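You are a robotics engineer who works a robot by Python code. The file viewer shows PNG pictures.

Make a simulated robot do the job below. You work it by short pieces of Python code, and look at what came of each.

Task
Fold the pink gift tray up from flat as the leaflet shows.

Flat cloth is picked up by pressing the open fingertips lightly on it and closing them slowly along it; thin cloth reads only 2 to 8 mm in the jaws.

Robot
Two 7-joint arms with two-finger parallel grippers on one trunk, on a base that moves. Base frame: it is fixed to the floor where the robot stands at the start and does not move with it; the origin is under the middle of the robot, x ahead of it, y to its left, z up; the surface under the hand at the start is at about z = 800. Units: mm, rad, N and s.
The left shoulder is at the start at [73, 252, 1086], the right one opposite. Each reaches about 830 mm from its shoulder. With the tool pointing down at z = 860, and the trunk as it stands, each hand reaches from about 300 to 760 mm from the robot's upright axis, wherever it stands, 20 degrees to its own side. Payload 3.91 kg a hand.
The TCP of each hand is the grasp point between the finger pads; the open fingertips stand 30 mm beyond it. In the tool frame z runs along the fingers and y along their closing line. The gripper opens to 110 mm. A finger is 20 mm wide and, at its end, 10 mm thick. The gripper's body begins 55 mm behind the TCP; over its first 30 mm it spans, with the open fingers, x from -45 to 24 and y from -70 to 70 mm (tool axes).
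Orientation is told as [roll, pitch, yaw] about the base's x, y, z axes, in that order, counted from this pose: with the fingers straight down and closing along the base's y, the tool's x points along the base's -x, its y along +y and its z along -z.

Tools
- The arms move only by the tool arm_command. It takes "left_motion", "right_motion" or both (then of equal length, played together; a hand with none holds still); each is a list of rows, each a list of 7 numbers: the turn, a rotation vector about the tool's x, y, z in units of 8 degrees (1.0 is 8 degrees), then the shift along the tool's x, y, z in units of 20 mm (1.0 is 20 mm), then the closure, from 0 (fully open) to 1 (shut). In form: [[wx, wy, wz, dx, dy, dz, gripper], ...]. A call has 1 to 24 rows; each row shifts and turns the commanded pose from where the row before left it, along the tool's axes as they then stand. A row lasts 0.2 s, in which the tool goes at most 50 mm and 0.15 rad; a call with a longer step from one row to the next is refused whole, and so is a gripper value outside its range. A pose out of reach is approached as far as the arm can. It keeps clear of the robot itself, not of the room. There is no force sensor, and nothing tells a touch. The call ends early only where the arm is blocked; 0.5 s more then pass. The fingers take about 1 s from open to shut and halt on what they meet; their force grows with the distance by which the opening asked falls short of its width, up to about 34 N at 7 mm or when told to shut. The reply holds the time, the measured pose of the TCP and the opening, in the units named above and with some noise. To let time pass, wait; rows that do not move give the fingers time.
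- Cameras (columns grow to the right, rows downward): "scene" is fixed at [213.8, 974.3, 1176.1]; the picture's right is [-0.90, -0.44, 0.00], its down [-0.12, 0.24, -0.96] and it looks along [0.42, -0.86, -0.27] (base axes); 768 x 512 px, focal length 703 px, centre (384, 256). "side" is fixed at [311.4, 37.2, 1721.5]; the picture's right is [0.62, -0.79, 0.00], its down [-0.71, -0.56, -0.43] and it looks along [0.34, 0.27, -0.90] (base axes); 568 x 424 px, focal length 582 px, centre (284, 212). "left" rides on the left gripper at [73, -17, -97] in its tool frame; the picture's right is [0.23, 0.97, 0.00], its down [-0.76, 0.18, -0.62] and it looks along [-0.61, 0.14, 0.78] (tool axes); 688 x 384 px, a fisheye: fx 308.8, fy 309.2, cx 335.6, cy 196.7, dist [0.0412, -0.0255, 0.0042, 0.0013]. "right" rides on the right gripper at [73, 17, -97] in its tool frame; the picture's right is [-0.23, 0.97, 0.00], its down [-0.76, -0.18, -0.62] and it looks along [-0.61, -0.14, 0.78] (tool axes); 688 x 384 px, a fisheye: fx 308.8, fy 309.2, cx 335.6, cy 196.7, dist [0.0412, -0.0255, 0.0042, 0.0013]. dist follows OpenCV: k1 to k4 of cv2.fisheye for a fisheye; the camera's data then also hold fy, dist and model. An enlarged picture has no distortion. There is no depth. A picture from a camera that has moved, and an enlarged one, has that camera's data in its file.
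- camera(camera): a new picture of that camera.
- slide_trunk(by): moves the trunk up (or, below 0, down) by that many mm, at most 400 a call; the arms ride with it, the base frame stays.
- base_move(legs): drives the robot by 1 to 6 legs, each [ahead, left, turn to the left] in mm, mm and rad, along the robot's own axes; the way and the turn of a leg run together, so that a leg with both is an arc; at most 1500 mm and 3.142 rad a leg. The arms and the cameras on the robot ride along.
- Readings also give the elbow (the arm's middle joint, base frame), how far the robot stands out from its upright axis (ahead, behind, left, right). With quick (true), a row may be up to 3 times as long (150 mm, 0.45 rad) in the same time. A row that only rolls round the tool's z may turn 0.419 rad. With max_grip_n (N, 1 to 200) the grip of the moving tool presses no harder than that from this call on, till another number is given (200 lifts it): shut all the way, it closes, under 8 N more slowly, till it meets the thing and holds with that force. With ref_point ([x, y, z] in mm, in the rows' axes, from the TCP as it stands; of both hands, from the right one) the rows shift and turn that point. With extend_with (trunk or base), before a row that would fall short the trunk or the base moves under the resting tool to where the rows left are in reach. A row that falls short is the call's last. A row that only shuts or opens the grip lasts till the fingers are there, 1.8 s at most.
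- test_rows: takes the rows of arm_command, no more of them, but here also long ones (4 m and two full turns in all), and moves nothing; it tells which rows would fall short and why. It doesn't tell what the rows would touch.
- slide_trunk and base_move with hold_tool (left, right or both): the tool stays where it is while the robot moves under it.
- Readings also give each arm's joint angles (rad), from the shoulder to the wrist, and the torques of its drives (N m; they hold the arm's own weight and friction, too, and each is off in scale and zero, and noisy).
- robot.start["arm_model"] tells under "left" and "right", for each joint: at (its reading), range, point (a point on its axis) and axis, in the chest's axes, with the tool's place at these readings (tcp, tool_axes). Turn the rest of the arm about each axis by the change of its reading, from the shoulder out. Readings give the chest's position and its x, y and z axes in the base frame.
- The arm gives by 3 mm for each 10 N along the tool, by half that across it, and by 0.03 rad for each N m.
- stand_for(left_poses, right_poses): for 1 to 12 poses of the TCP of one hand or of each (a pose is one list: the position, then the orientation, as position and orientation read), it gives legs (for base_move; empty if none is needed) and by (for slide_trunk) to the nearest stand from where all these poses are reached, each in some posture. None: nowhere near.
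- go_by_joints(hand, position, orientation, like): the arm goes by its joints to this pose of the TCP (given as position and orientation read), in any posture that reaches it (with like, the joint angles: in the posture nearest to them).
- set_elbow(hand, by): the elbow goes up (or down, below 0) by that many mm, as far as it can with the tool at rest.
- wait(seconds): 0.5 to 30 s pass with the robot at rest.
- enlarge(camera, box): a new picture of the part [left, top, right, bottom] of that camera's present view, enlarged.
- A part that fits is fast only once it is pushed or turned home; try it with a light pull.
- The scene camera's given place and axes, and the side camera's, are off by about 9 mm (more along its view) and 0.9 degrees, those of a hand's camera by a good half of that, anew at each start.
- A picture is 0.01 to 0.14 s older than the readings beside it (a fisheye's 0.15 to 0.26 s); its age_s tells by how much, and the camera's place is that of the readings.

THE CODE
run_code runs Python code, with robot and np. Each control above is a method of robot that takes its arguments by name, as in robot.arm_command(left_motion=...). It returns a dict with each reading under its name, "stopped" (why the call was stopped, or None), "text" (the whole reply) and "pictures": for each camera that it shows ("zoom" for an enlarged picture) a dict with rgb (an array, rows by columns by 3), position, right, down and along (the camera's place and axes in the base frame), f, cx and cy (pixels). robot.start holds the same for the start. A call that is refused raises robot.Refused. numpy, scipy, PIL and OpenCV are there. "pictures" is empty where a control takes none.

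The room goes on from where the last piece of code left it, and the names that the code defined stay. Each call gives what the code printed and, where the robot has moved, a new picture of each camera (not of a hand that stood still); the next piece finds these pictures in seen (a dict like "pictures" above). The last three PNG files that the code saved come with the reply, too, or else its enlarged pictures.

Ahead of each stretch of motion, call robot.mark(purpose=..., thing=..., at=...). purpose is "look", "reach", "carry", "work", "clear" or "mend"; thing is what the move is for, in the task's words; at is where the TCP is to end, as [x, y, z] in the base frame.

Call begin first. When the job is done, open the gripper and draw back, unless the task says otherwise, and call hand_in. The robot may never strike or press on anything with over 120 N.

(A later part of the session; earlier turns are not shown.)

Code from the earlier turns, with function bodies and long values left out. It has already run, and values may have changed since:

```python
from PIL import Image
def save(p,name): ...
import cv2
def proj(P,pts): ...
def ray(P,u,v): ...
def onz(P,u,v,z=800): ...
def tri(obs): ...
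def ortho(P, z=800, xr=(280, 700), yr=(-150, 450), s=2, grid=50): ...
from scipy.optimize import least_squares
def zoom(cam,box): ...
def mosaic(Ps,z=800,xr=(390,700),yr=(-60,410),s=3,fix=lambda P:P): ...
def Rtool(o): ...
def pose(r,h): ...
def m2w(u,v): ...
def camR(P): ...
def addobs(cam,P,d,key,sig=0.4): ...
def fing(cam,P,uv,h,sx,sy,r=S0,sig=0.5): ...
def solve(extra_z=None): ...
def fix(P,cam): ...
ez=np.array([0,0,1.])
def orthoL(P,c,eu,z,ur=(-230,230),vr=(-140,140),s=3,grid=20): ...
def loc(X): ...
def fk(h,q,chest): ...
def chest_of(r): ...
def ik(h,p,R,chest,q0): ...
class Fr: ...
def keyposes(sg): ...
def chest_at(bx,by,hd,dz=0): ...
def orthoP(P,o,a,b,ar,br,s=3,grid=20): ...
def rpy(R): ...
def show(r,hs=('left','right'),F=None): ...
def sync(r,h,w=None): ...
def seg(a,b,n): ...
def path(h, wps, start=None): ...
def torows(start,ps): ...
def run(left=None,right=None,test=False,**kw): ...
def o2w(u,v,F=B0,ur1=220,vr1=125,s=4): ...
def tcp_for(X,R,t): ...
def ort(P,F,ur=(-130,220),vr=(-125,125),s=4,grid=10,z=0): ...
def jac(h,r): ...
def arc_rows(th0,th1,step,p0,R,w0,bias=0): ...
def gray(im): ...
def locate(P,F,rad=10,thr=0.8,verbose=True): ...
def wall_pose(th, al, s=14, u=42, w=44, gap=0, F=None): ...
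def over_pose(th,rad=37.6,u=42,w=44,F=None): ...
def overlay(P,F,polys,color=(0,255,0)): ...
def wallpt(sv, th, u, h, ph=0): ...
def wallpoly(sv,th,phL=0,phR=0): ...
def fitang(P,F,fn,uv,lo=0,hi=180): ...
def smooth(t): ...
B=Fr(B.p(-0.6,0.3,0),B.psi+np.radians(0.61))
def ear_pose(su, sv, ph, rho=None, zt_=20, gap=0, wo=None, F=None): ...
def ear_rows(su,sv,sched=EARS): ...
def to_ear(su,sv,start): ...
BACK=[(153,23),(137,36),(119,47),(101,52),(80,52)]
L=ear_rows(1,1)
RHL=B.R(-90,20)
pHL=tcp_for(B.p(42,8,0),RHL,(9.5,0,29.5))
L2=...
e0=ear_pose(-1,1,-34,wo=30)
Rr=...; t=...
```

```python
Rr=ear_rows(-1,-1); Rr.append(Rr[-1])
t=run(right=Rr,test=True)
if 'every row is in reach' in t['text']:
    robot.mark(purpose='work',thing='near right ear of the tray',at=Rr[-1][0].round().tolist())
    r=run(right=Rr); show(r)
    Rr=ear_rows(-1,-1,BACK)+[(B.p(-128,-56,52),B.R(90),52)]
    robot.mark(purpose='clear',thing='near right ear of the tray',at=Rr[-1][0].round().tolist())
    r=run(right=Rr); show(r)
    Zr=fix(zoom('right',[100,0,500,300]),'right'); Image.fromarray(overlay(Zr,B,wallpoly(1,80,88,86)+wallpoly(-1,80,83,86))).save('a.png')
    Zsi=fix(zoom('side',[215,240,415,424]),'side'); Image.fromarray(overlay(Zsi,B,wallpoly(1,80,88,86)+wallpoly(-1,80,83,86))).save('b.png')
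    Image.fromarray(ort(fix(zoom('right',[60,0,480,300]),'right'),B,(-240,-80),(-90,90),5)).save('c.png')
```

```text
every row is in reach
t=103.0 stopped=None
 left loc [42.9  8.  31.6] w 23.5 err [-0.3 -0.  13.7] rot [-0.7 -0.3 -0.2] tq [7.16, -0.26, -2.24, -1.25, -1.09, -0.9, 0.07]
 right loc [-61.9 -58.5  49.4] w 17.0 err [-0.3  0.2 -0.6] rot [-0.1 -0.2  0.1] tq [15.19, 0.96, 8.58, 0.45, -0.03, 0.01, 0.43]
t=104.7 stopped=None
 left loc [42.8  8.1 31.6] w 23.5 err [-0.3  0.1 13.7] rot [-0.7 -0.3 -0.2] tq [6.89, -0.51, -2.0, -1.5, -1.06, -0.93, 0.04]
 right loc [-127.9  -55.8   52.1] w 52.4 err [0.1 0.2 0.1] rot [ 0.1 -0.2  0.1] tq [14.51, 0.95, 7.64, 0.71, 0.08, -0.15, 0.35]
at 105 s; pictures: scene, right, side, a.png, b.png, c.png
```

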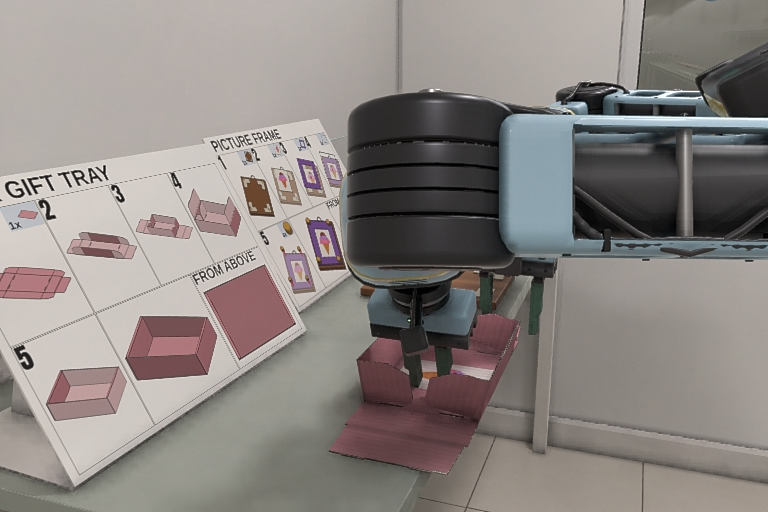

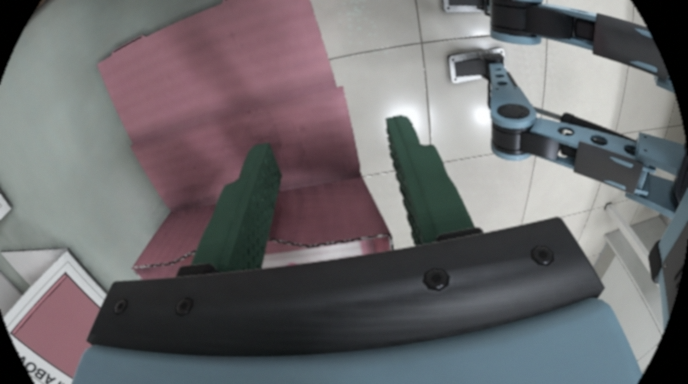

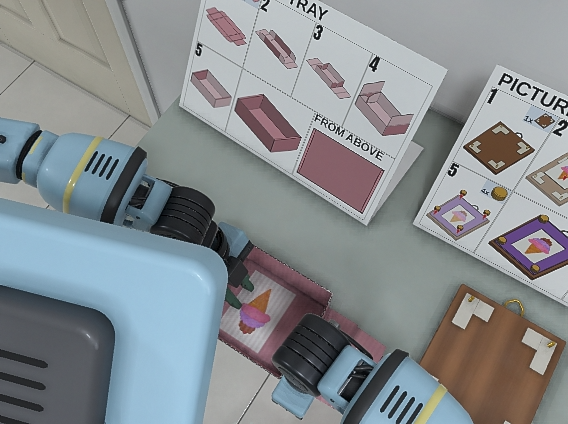

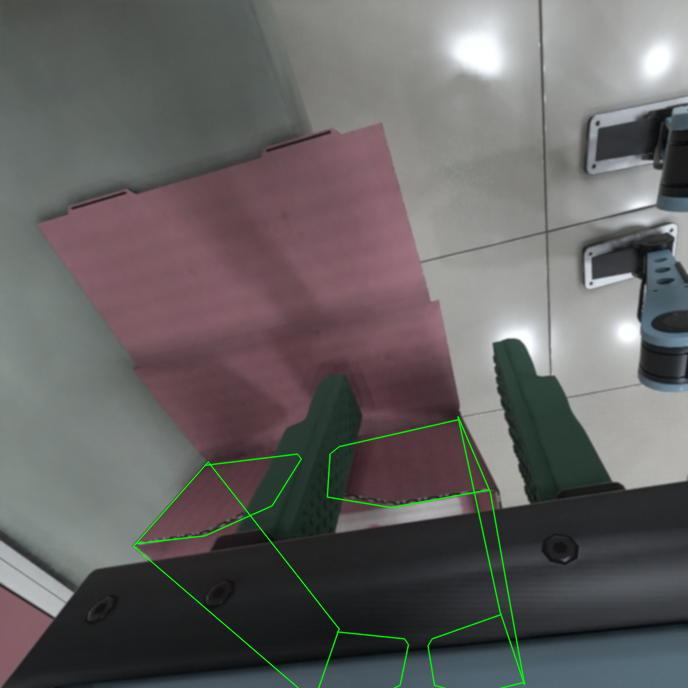

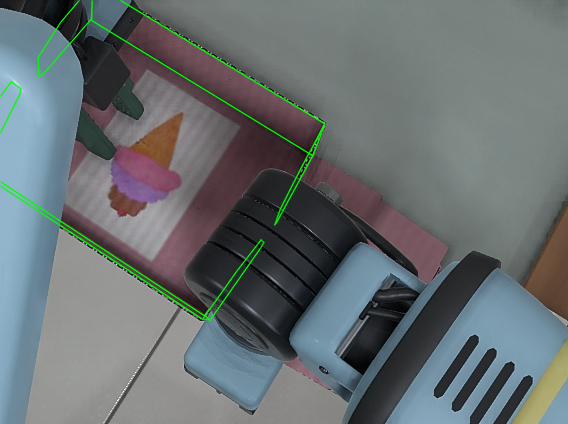

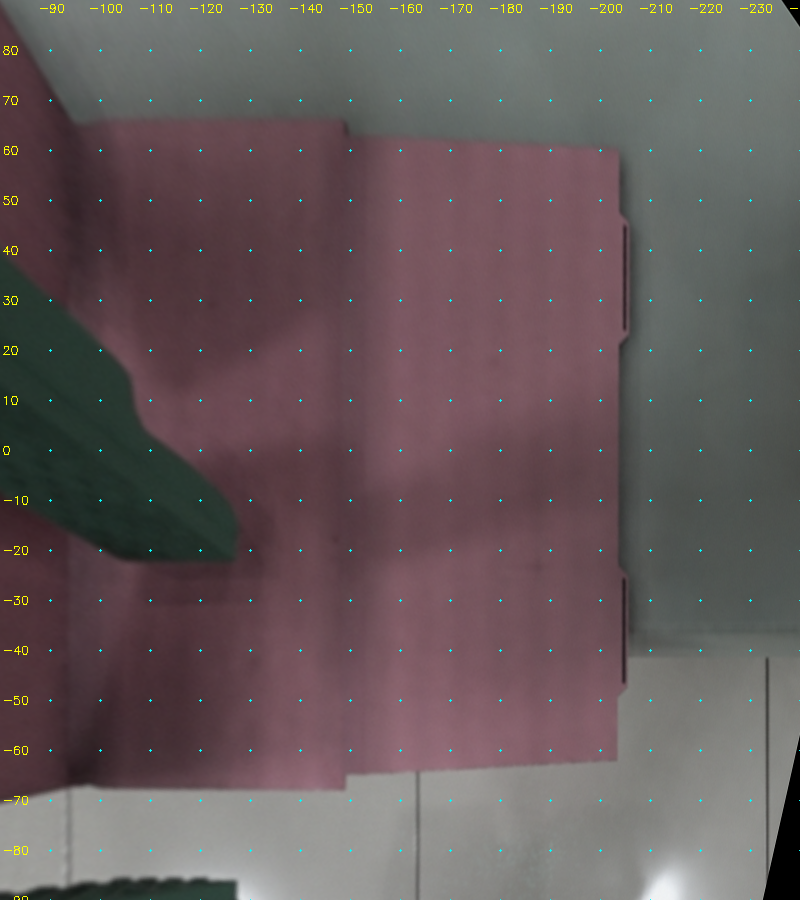

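```python
H0=np.array([95.3,-0.8]); L1_,LS_,L2_=52.0,4.8,50.0
def kpose(su,K,al,v,w,F=None,pad=False):
    # K: (outward a, z) of the inner finger's back tip corner (or of its pad's tip edge)
    F=F or B; R=F.R(0,su*al,0)
    return (tcp_for(F.p(su*K[0],v,K[1]),R,(0,-su*(w/2+(0.3 if pad else 9.5)),30)),R,w)
def ramp(su,th,Rc,al=40,s=14,gap=0,v=-58):
    t=np.radians(th); a=np.radians(al)
    T=H0+Rc*np.array([np.cos(t),np.sin(t)])+0.8*np.array([np.sin(t),-np.cos(t)])
    K=T+s*np.array([-np.sin(a),-np.cos(a)])-gap*np.array([-np.cos(a),np.sin(a)])
    return kpose(su,K,al,v,0)
def polar(su,ang,rad,al,v,w=0):
    t=np.radians(ang); return kpose(su,H0+rad*np.array([np.cos(t),np.sin(t)]),al,v,w)
def endpoly(su,t1,pa,pb):
    # end wall at t1, strip and flap bent on by pa and pb
    P=[H0]; ang=0
    for L,d in((L1_,t1),(LS_,pa),(L2_,pb)):
        ang+=np.radians(d); P.append(P[-1]+L*np.array([np.cos(ang),np.sin(ang)]))
    f=lambda p,v:(su*p[0],v,p[1])
    return [[f(P[0],66.7),f(P[1],66.7),f(P[1],-66.7),f(P[0],-66.7),f(P[0],66.7)],[f(P[1],63.7),f(P[2],63.7),f(P[3],60.5),f(P[3],-60.5),f(P[2],-63.7),f(P[1],-63.7)],[f(P[2],63.7),f(P[2],-63.7)]]
s0=ramp(-1,0,107.3,s=-22,gap=9); s1=ramp(-1,0,107.3,gap=5)
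Rr=path('right',[(s0[0]+8*ez,s0[1],0,20),(*s1,8)])
tips=lambda x:B.l(np.array([x[0]+x[1]@np.array([sx*10,sy*(x[2]/2+9.5),30]) for sx in(1,-1) for sy in(1,-1)]))
for x in Rr: T=tips(x); print(B.l(x[0]).round(),T[:,0].max().round(),T[:,2].min().round(),T[:,1].max().round(),round(x[2]))
t=run(right=Rr,test=True)
```

```text
[-137.  -56.   51.] -122.0 19.0 -23.0 48
[-147.  -56.   49.] -127.0 16.0 -26.0 44
[-156.  -56.   48.] -133.0 13.0 -29.0 40
[-166.  -57.   47.] -139.0 11.0 -31.0 36
[-175.  -57.   45.] -146.0 9.0 -34.0 32
[-184.  -57.   44.] -154.0 7.0 -37.0 28
[-194.  -57.   42.] -162.0 6.0 -40.0 24
[-203.  -57.   41.] -171.0 5.0 -42.0 20
[-213.  -57.   40.] -181.0 4.0 -44.0 16
[-222.  -58.   38.] -191.0 4.0 -46.0 12
[-231.  -58.   37.] -201.0 4.0 -47.0 8
[-241.  -58.   36.] -212.0 5.0 -48.0 4
[-250.  -58.   34.] -224.0 5.0 -48.0 0
[-246.  -58.   29.] -219.0 -0.0 -48.0 0
[-241.  -58.   23.] -215.0 -6.0 -48.0 0
[-237.  -58.   18.] -211.0 -11.0 -48.0 0
[-233.  -58.   12.] -206.0 -17.0 -48.0 0
[-228.  -58.    7.] -202.0 -22.0 -48.0 0
[-224.  -58.    1.] -197.0 -28.0 -48.0 0
every row is in reach
at 105 s; pictures: scene, side
```

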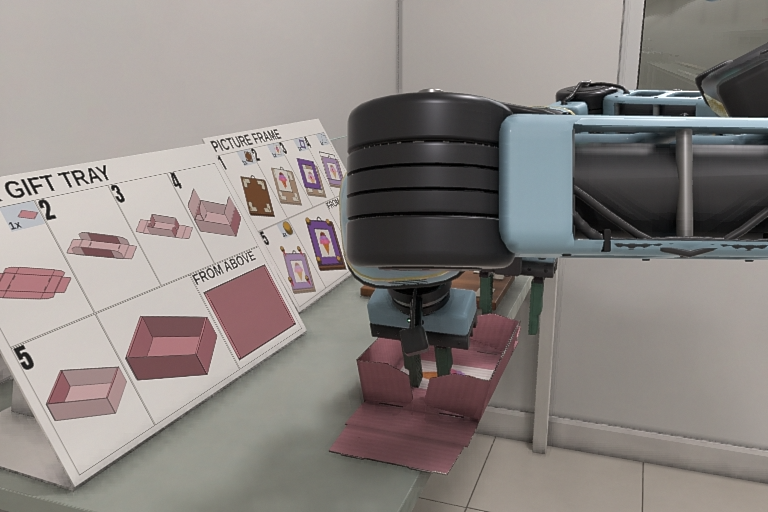

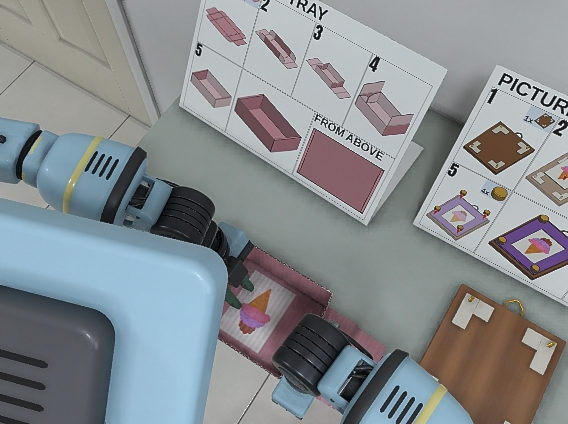

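```python
Rr=path('right',[(s0[0]+15*ez,s0[1],0,20),(s0[0]+s0[1]@np.array([0,0,10.]),s0[1],0,12),(*s1,8)])
robot.mark(purpose='reach',thing='right end wall of the tray',at=s1[0].round().tolist())
r=run(right=Rr,max_grip_n=20); show(r)
Zr=fix(zoom('right',[200,0,560,280]),'right'); Image.fromarray(overlay(Zr,B,endpoly(-1,0,0,0))).save('a.png')
def lift_rows(su):
    return [ramp(su,th,Rc) for th,Rc in[(-1,107),(3,106.6),(8,106),(14,105),(21,103.8),(28,102.5)]]+[polar(su,33,88.5,40,-58),polar(su,42,86,40,-58),polar(su,51,83,40,-54)]
Rr=lift_rows(-1)
t=run(right=Rr,test=True)
if not r['stopped'] and 'every row is in reach' in t['text']:
    robot.mark(purpose='work',thing='right end wall of the tray',at=Rr[-1][0].round().tolist())
    r=run(right=Rr); show(r)
    Zr=fix(zoom('right',[200,0,560,280]),'right'); Image.fromarray(overlay(Zr,B,endpoly(-1,42,12,12))).save('b.png')
    Zsc=fix(zoom('scene',[400,240,580,390]),'scene'); Image.fromarray(overlay(Zsc,B,endpoly(-1,42,12,12))).save('c.png')
```

```text
t=108.8 stopped=None
 left loc [42.9  8.2 31.1] w 23.5 err [-0.2  0.2 13.2] rot [-0.7 -0.3 -0.2] tq [7.35, -0.09, -2.18, -1.18, -1.1, -0.92, 0.08]
 right loc [-225.8  -57.6    0.6] w 0.0 err [-1.8  0.4 -0.7] rot [-0.2 -0.2  0.1] tq [10.65, 5.25, 7.32, 2.69, 0.28, 0.3, 0.39]
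every row is in reach
t=111.1 stopped=None
 left loc [42.9  8.3 31.1] w 23.5 err [-0.2  0.3 13.2] rot [-0.7 -0.3 -0.2] tq [7.28, -0.08, -2.2, -1.16, -0.96, -0.92, 0.03]
 right loc [-174.4  -53.2   81.9] w 0.0 err [-0.3  0.8  1.4] rot [ 0.  -0.2  0. ] tq [11.68, 2.44, 8.47, 1.41, 0.37, 0.62, 0.31]
at 111 s; pictures: scene, right, side, a.png, b.png, c.png
```

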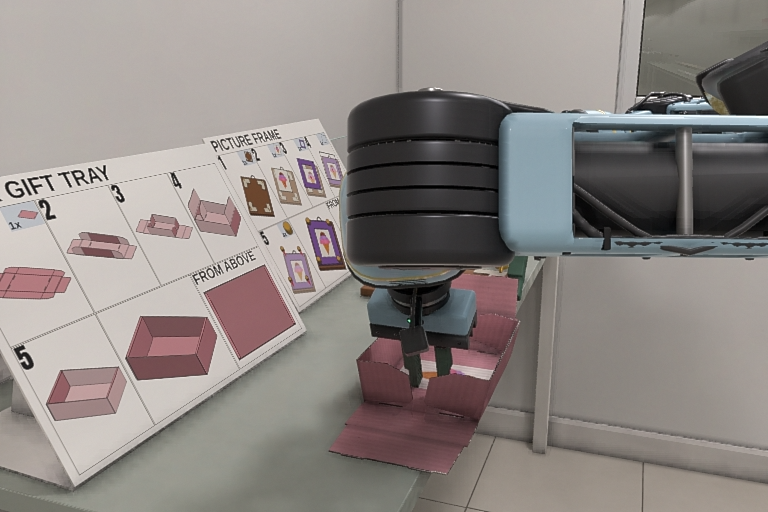

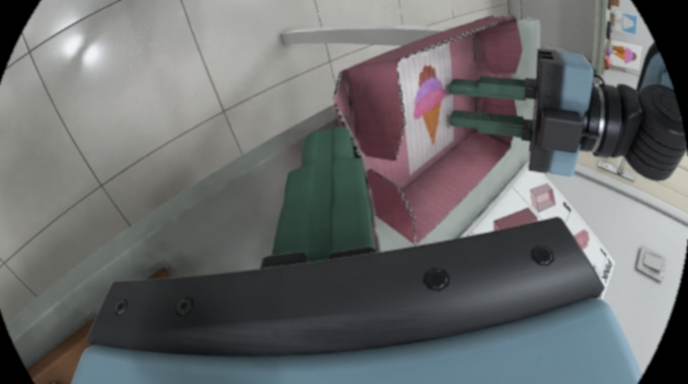

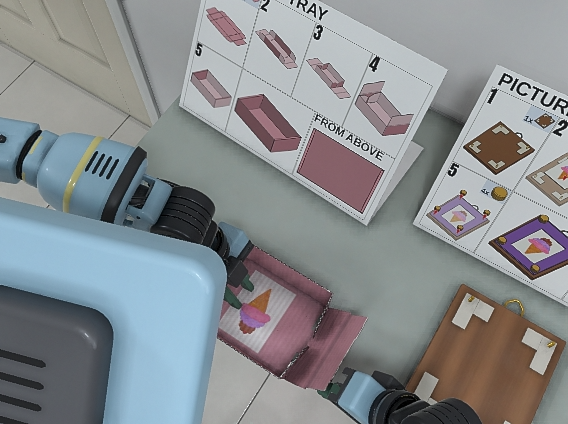

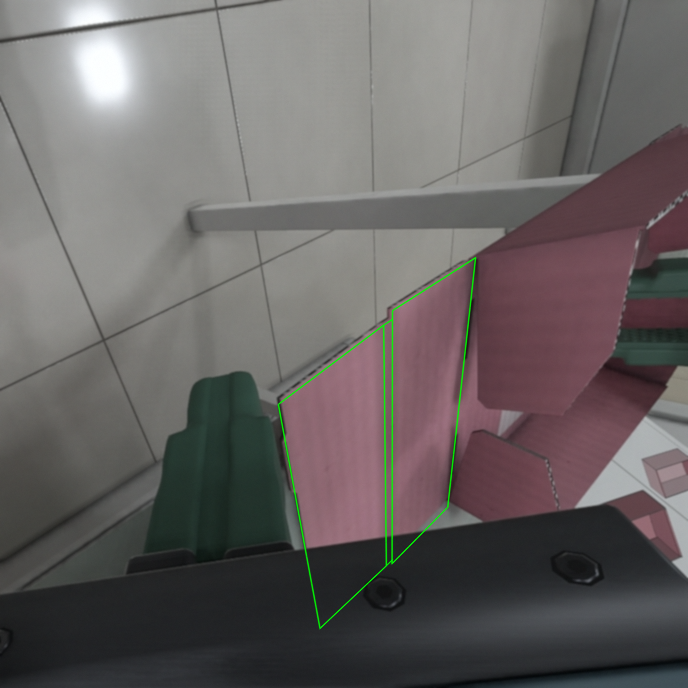

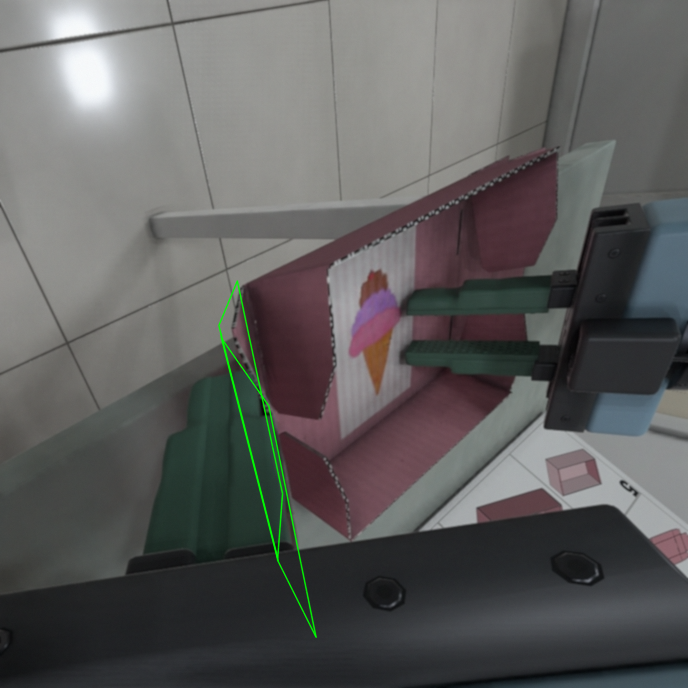

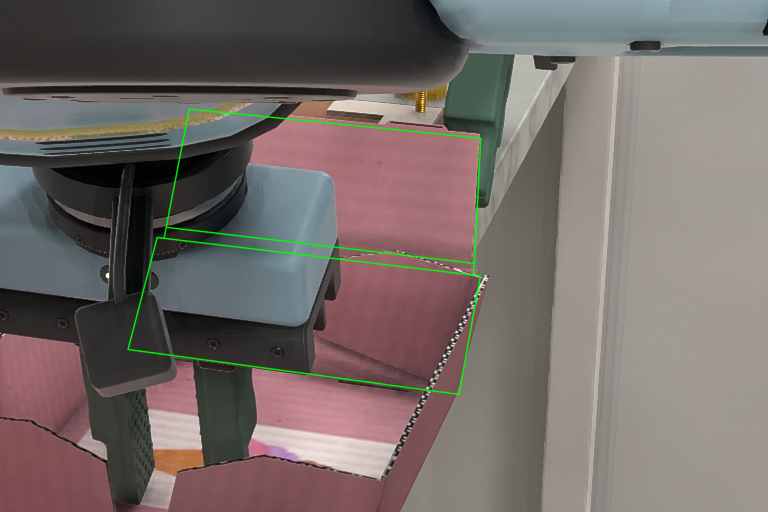

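```python
Zsi=fix(zoom('side',[260,280,400,410]),'side'); Image.fromarray(overlay(Zsi,B,endpoly(-1,47,6,6)+wallpoly(1,80,88,86)+wallpoly(-1,80,83,86))).save('a.png')
Zr=fix(zoom('right',[310,50,450,250]),'right'); Image.fromarray(overlay(Zr,B,endpoly(-1,47,6,6)+wallpoly(1,80,88,86)+wallpoly(-1,80,83,86))).save('b.png'); save(Zr,'c.png')
```

```text
at 111 s; pictures: a.png, b.png, c.png
```

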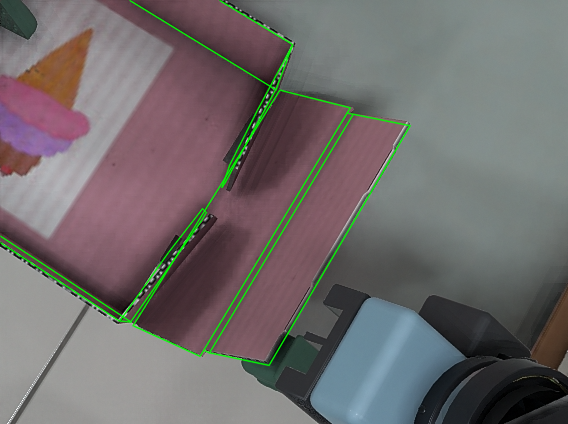

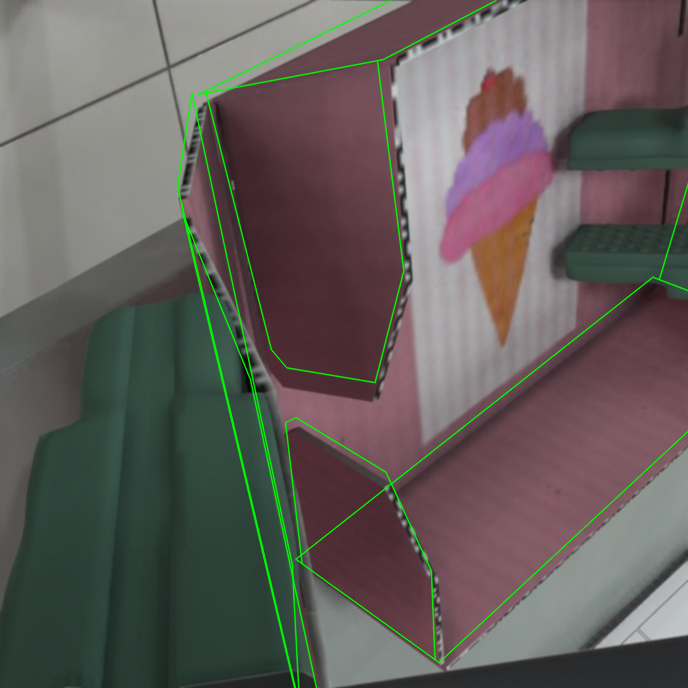

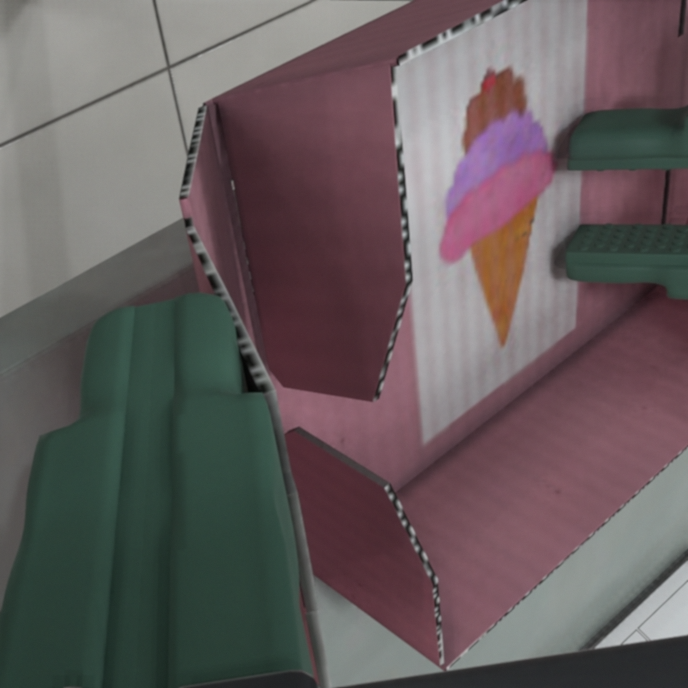

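```python
def raise_rows(su): return [polar(su,a,rd,al,v) for a,rd,al,v in[(58,84,38,-48),(66,85.5,34,-40),(74,87,30,-32),(82,88,26,-24),(89,89,23,-17),(95,89,20,-12),(98,88.5,19,-10)]]
Rr=raise_rows(-1)
t=run(right=Rr,test=True)
if 'every row is in reach' in t['text']:
    robot.mark(purpose='work',thing='right end wall of the tray',at=Rr[-1][0].round().tolist())
    r=run(right=Rr); show(r)
    PL=endpoly(-1,88,12,12)+wallpoly(1,80,88,90)+wallpoly(-1,80,83,90)
    Zsi=fix(zoom('side',[240,270,380,400]),'side'); Image.fromarray(overlay(Zsi,B,PL)).save('a.png')
    Zr=fix(zoom('right',[260,20,480,250]),'right'); Image.fromarray(overlay(Zr,B,PL)).save('b.png'); save(Zr,'c.png')
```

```text
every row is in reach
t=112.8 stopped=None
 left loc [42.9  8.3 31.1] w 23.5 err [-0.2  0.3 13.2] rot [-0.5 -0.3 -0.2] tq [7.56, 0.06, -2.09, -1.01, -1.06, -0.9, 0.07]
 right loc [-102.1  -10.2  112.6] w 0.0 err [-0.3 -0.2  0.5] rot [ 0.1 -0.3  0.2] tq [14.39, 1.42, 7.82, -0.3, -0.11, 0.53, 0.35]
at 113 s; pictures: scene, right, side, a.png, b.png, c.png
```

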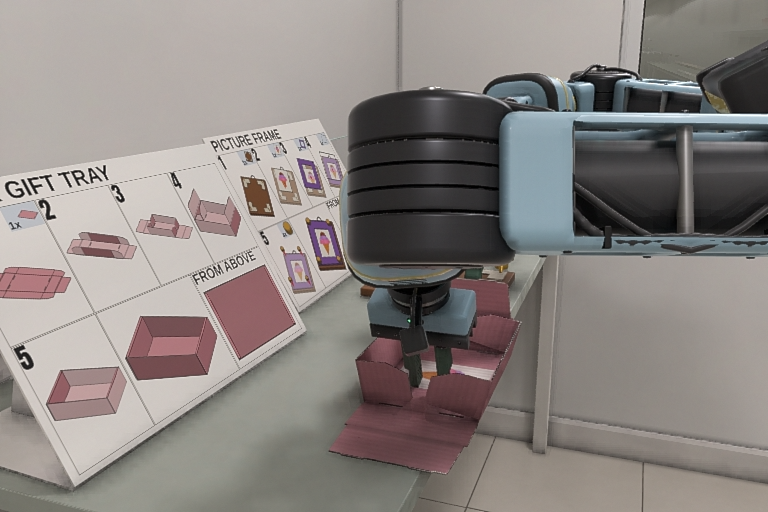

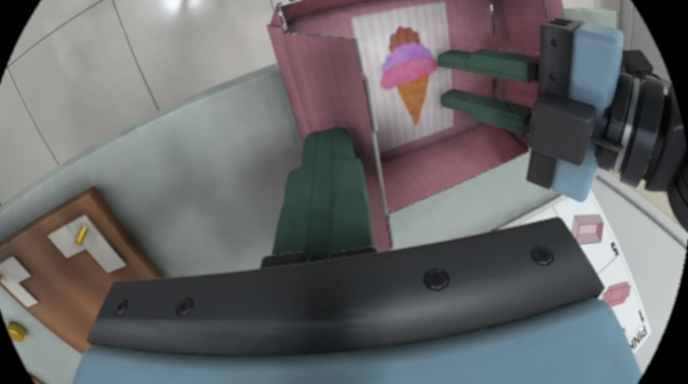

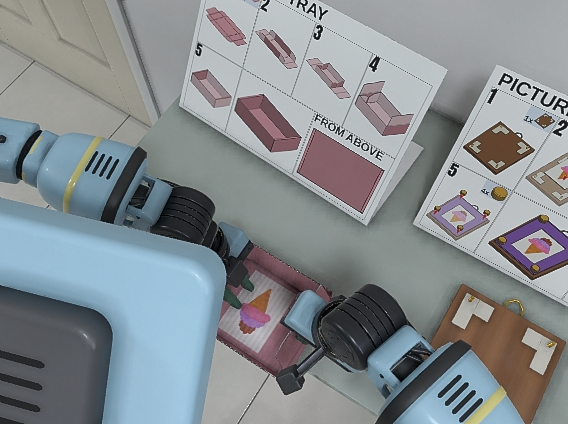

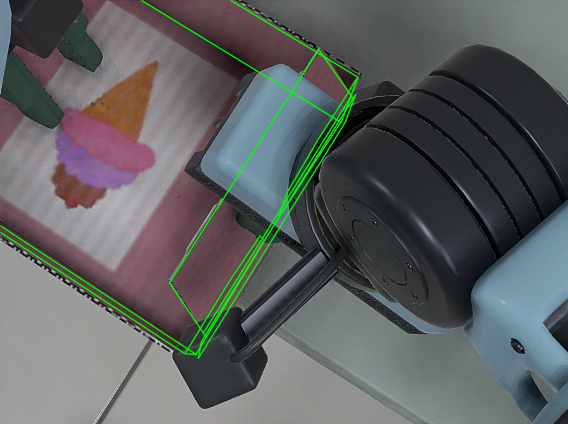

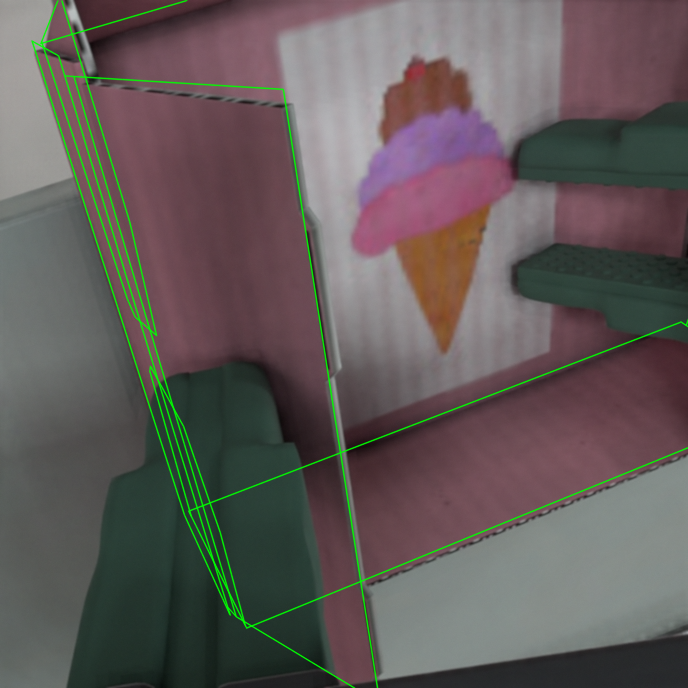

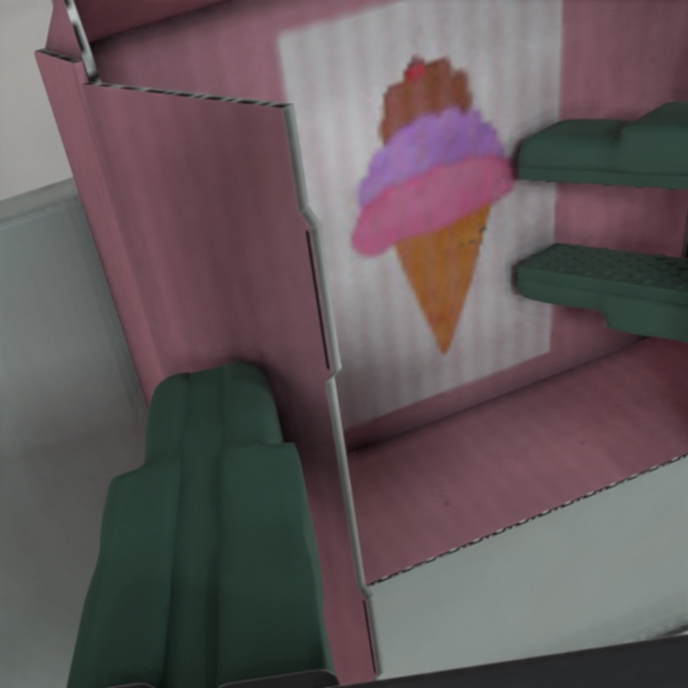

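```python
def flap_pt(ph,d,t1=90):
    a=np.radians(t1); P=H0+L1_*np.array([np.cos(a),np.sin(a)]); a=np.radians(t1+ph/2); P=P+LS_*np.array([np.cos(a),np.sin(a)])
    a=np.radians(t1+ph); return P+d*np.array([np.cos(a),np.sin(a)]),np.array([np.sin(a),-np.cos(a)])
def roll_rows(su):
    out=[]
    for ph,al,v,w in[(29,16,-8,6),(39,12,-6,13),(50,8,-4,21),(61,4,-2,29),(72,1,0,36),(82,0,0,41)]:
        P,n=flap_pt(ph,33.5); out.append(kpose(su,P+0.2*n,al,v,w))
    for ph,w in[(92,41),(101,41)]:
        P,n=flap_pt(ph,27); out.append(kpose(su,P+0.8*n,0,0,w,pad=True))
    return out
Rr=roll_rows(-1)
print([B.l(x[0]).round(1).tolist()+[round(x[2])] for x in Rr])
t=run(right=Rr,test=True)
if 'every row is in reach' in t['text']:
    robot.mark(purpose='work',thing='right inner flap of the tray',at=Rr[-1][0].round().tolist())
    r=run(right=Rr); show(r)
    PL=endpoly(-1,90,50,50)+wallpoly(1,85,88,90)+wallpoly(-1,85,83,90)
    Zsc=fix(zoom('scene',[400,260,560,390]),'scene'); save(Zsc,'a.png')
    Zr=fix(zoom('right',[230,0,480,250]),'right'); Image.fromarray(overlay(Zr,B,PL)).save('b.png'); save(Zr,'c.png')
```

```text
[[-98.3, -8.0, 110.6, 6], [-94.7, -6.0, 107.9, 13], [-91.7, -4.0, 104.2, 21], [-89.7, -2.0, 100.0, 29], [-88.7, -0.0, 95.1, 36], [-89.0, -0.0, 89.7, 41], [-85.6, -0.0, 84.4, 41], [-85.7, 0.0, 79.9, 41]]
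every row is in reach
t=114.9 stopped=None
 left loc [42.9  8.4 31.1] w 23.5 err [-0.2  0.4 13.2] rot [-0.6 -0.4 -0.1] tq [7.7, 0.05, -2.15, -1.13, -1.05, -0.92, 0.04]
 right loc [-83.6  -0.   82.2] w 40.6 err [ 2.2 -0.   2.3] rot [ 0.7 -0.4  0.1] tq [14.25, 2.33, 5.42, 0.53, -0.14, -0.62, 0.36]
at 115 s; pictures: scene, right, side, a.png, b.png, c.png
```

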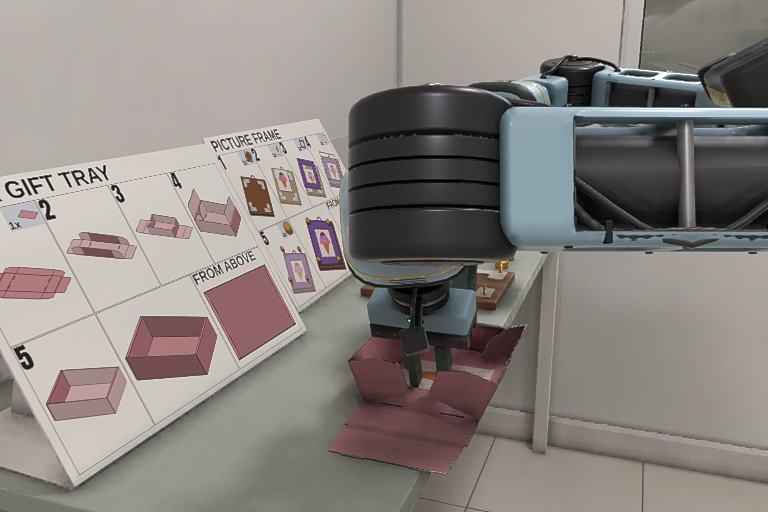

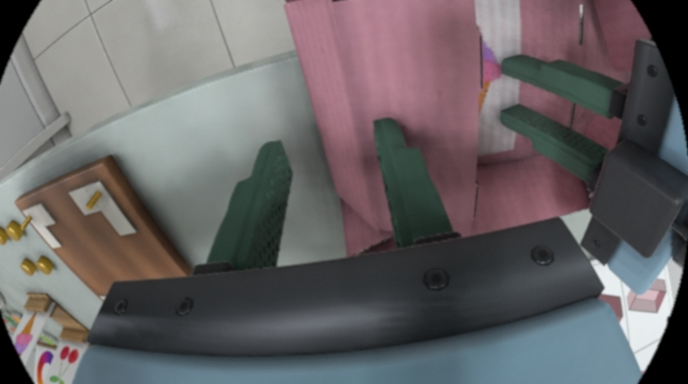

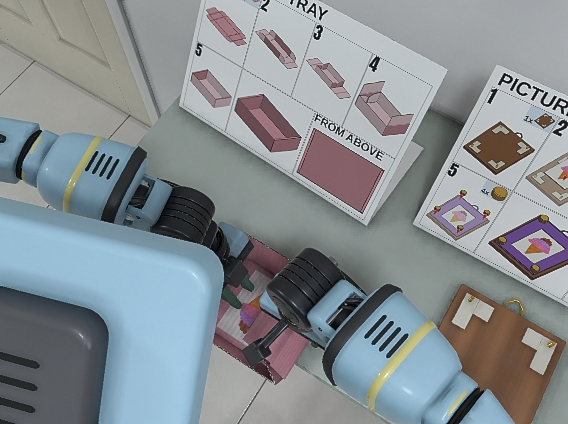

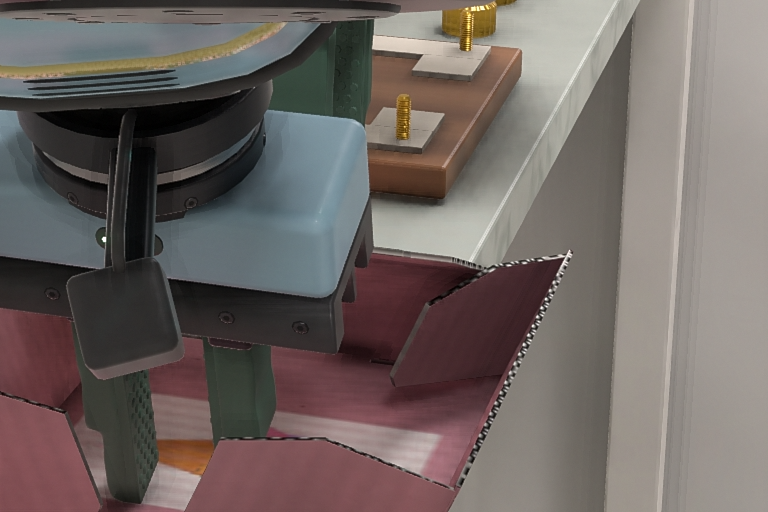

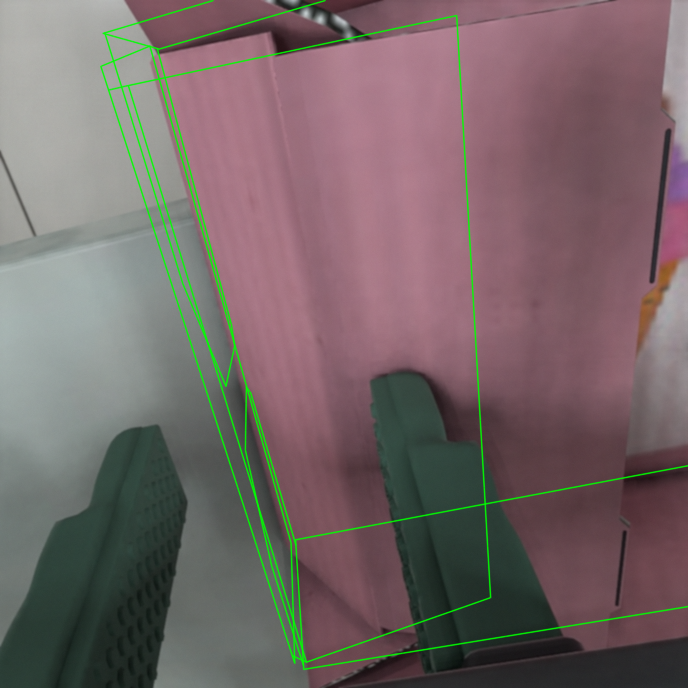

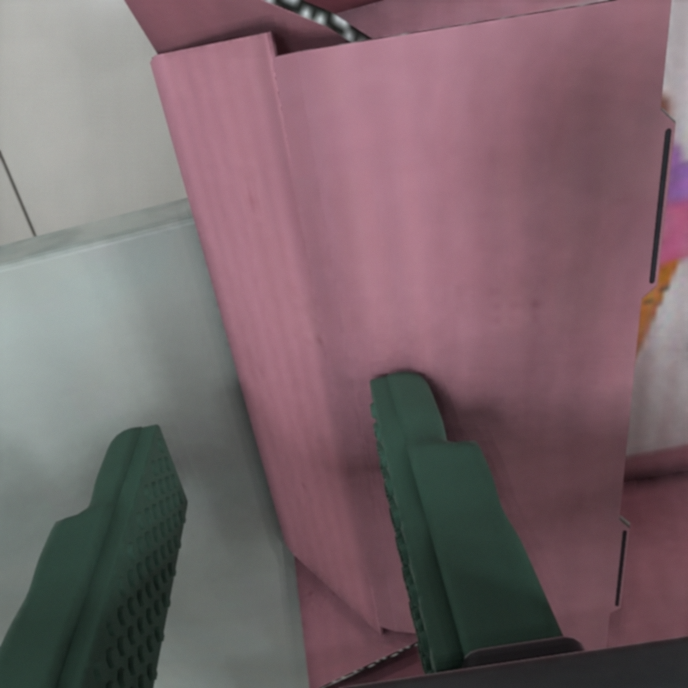

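```python
def endpt(su,t1,pa,pb,seg_,d,v):
    P=H0.copy(); ang=0
    for i,(L,dd) in enumerate(((L1_,t1),(LS_,pa),(L2_,pb))):
        ang+=np.radians(dd); e=np.array([np.cos(ang),np.sin(ang)])
        if i==seg_: P=P+d*e; break
        P=P+L*e
    return np.array([su*P[0],v,P[1]])
def fit_end(su,obs,x0=(100,30)):
    f=lambda x:np.concatenate([proj(P,B.p(*endpt(su,x[0],x[1]/2,x[1]/2,*k)))-np.array(uv) for P,k,uv in obs])
    s=least_squares(f,x0); print('t1,phi',s.x.round(1),s.fun.round()); return s.x
x=fit_end(-1,[(Zr,(0,52,-66.7),(273,33)),(Zr,(0,52,66.7),(381,628)),(Zr,(2,51.5,-45.5),(668,130)),(Zr,(2,51.5,-24.5),(653,282)),(Zr,(2,51.5,24.5),(625,533)),(Zr,(2,51.5,45.5),(618,603))])
print('near wall',fitang(Zsc,B,lambda t:wallpt(-1,t,-93.6,51.6),(571,252)))
PL=endpoly(-1,x[0],x[1]/2,x[1]/2)+wallpoly(1,68,88,125)+wallpoly(-1,68,83,125)
Zsc=fix(zoom('scene',[330,290,560,450]),'scene'); Image.fromarray(overlay(Zsc,B,PL)).save('a.png'); save(Zsc,'b.png')
Zl=fix(zoom('left',[20,0,560,290]),'left'); save(Zl,'c.png')
```

```text
t1,phi [118.2  34.8] [-11. -15.   2.   3.   1. -14.  -0.  -3.   2.   2.   1.   9.]
near wall (np.float64(67.75), np.float64(2.7))
at 115 s; pictures: a.png, b.png, c.png
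```

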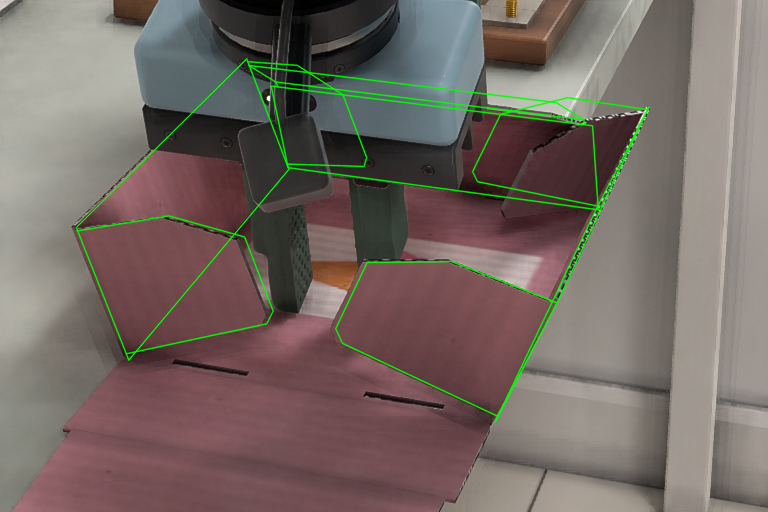

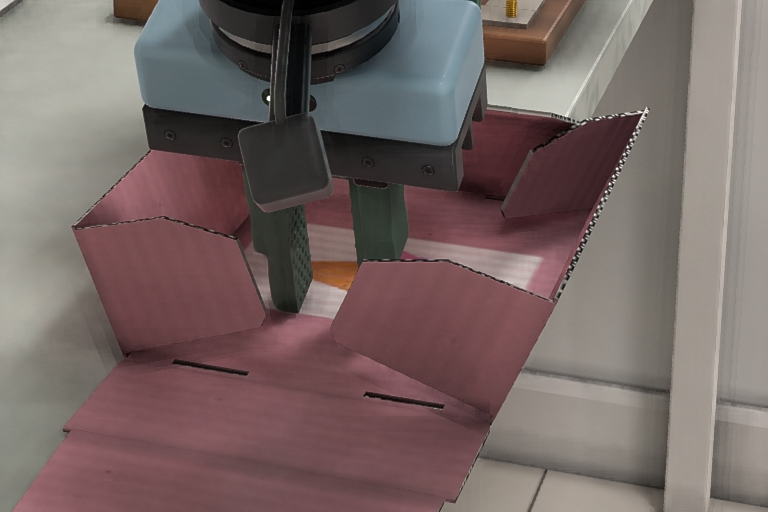

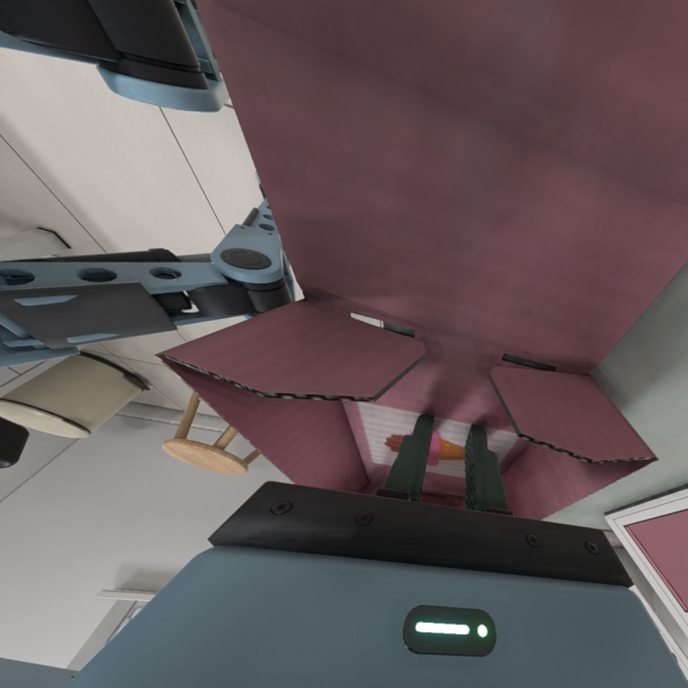

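```python
Rr=[kpose(-1,(60,62),0,0,33),kpose(-1,(64,71),3,0,22),kpose(-1,(72,80),7,0,10),polar(-1,97,88,12,0),polar(-1,87,89,17,0),polar(-1,77,90,22,0),polar(-1,68,91,26,0),polar(-1,60,93,28,0),polar(-1,54,96,28,0)]
t=run(right=Rr,test=True)
if 'every row is in reach' in t['text']:
    robot.mark(purpose='mend',thing='right end wall of the tray',at=Rr[-1][0].round().tolist())
    r=run(right=Rr); show(r)
    PL=endpoly(-1,55,9,9)+wallpoly(1,76,88,90)+wallpoly(-1,76,83,90)
    Zsi=fix(zoom('side',[240,270,380,400]),'side'); Image.fromarray(overlay(Zsi,B,PL)).save('a.png')
    Zr=fix(zoom('right',[290,0,540,250]),'right'); Image.fromarray(overlay(Zr,B,PL)).save('b.png')
    Zsc=fix(zoom('scene',[330,270,560,450]),'scene'); Image.fromarray(overlay(Zsc,B,PL)).save('c.png')
```

```text
every row is in reach
t=117.1 stopped=None
 left loc [42.9  8.5 31.2] w 23.5 err [-0.3  0.5 13.3] rot [-0.5 -0.4 -0.1] tq [7.27, -0.44, -1.77, -1.24, -1.01, -0.78, 0.0]
 right loc [-175.7    0.3   99.4] w 0.2 err [-1.5  0.3  0.5] rot [ 0.   0.1 -0.1] tq [13.34, 1.78, 8.57, -0.44, 0.08, 0.26, 0.35]
at 117 s; pictures: scene, right, side, a.png, b.png, c.png
```

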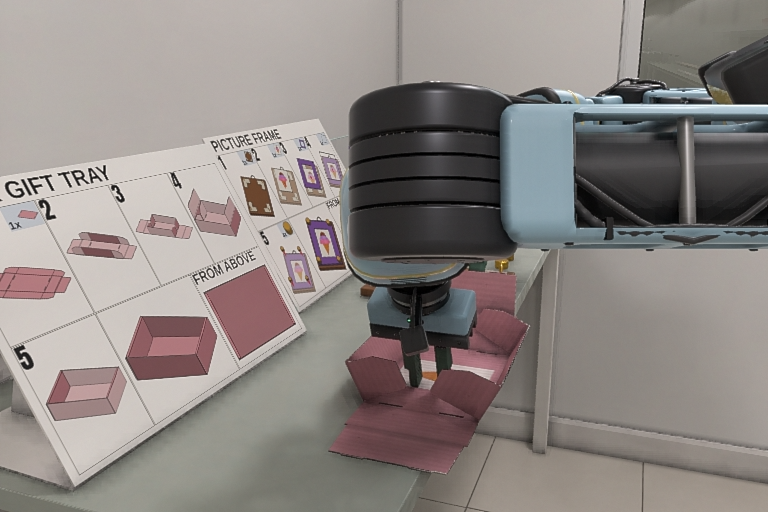

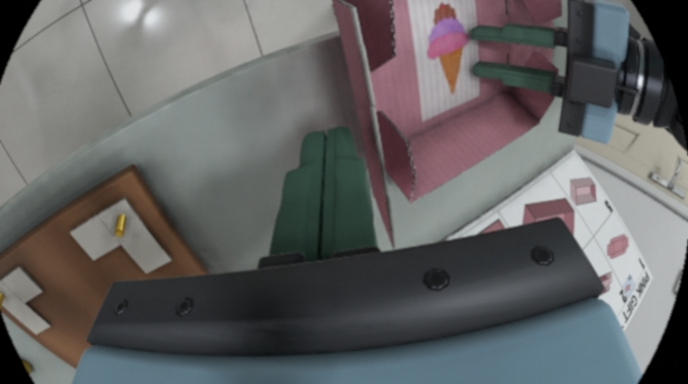

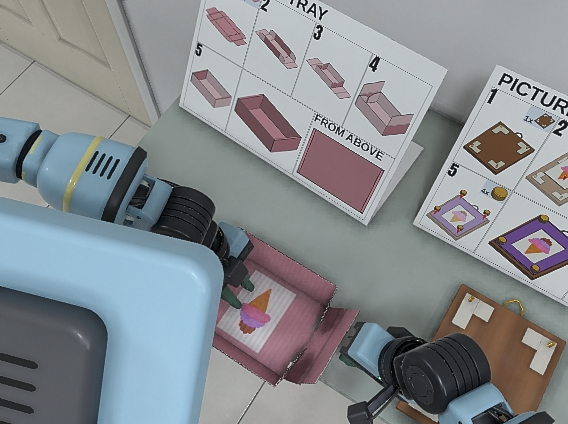

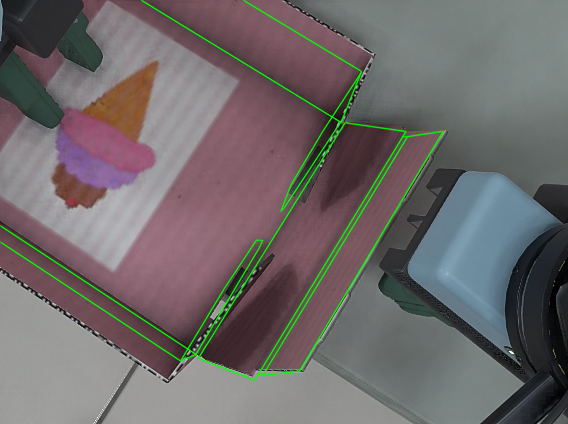

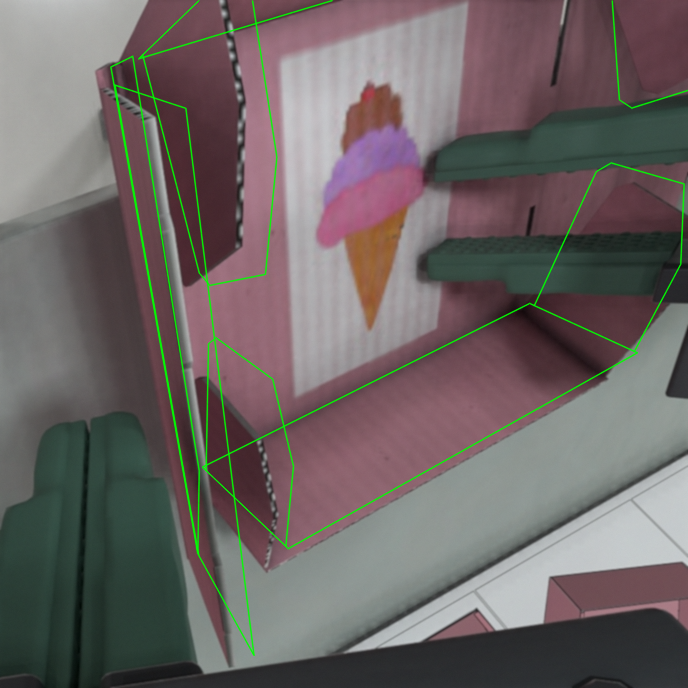

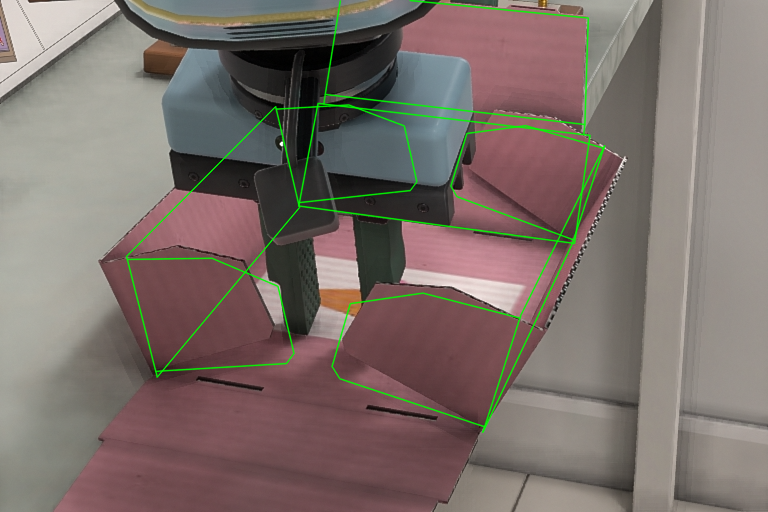

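```python
Zsc=fix(zoom('scene',[335,335,505,448]),'scene'); Fs=locate(fix(zoom('scene',[280,280,560,490]),'scene'),B,thr=0.7)
PL=wallpoly(1,63,88,86)+wallpoly(-1,63,83,86)
Image.fromarray(overlay(Zsc,B,PL)).save('a.png')
Zl=camL=fix(robot.camera(camera='left')['pictures']['left'],'left')
Image.fromarray(cv2.resize(overlay(Zl,B,PL),None,fx=2,fy=2)).save('b.png')
Zr=fix(zoom('right',[310,0,470,255]),'right'); save(Zr,'c.png')
```

```text
n 7 shift [-0.2  0.7] turn deg -0.04 rms 0.33 scale 0.999
at 117 s; pictures: a.png, b.png, c.png
```

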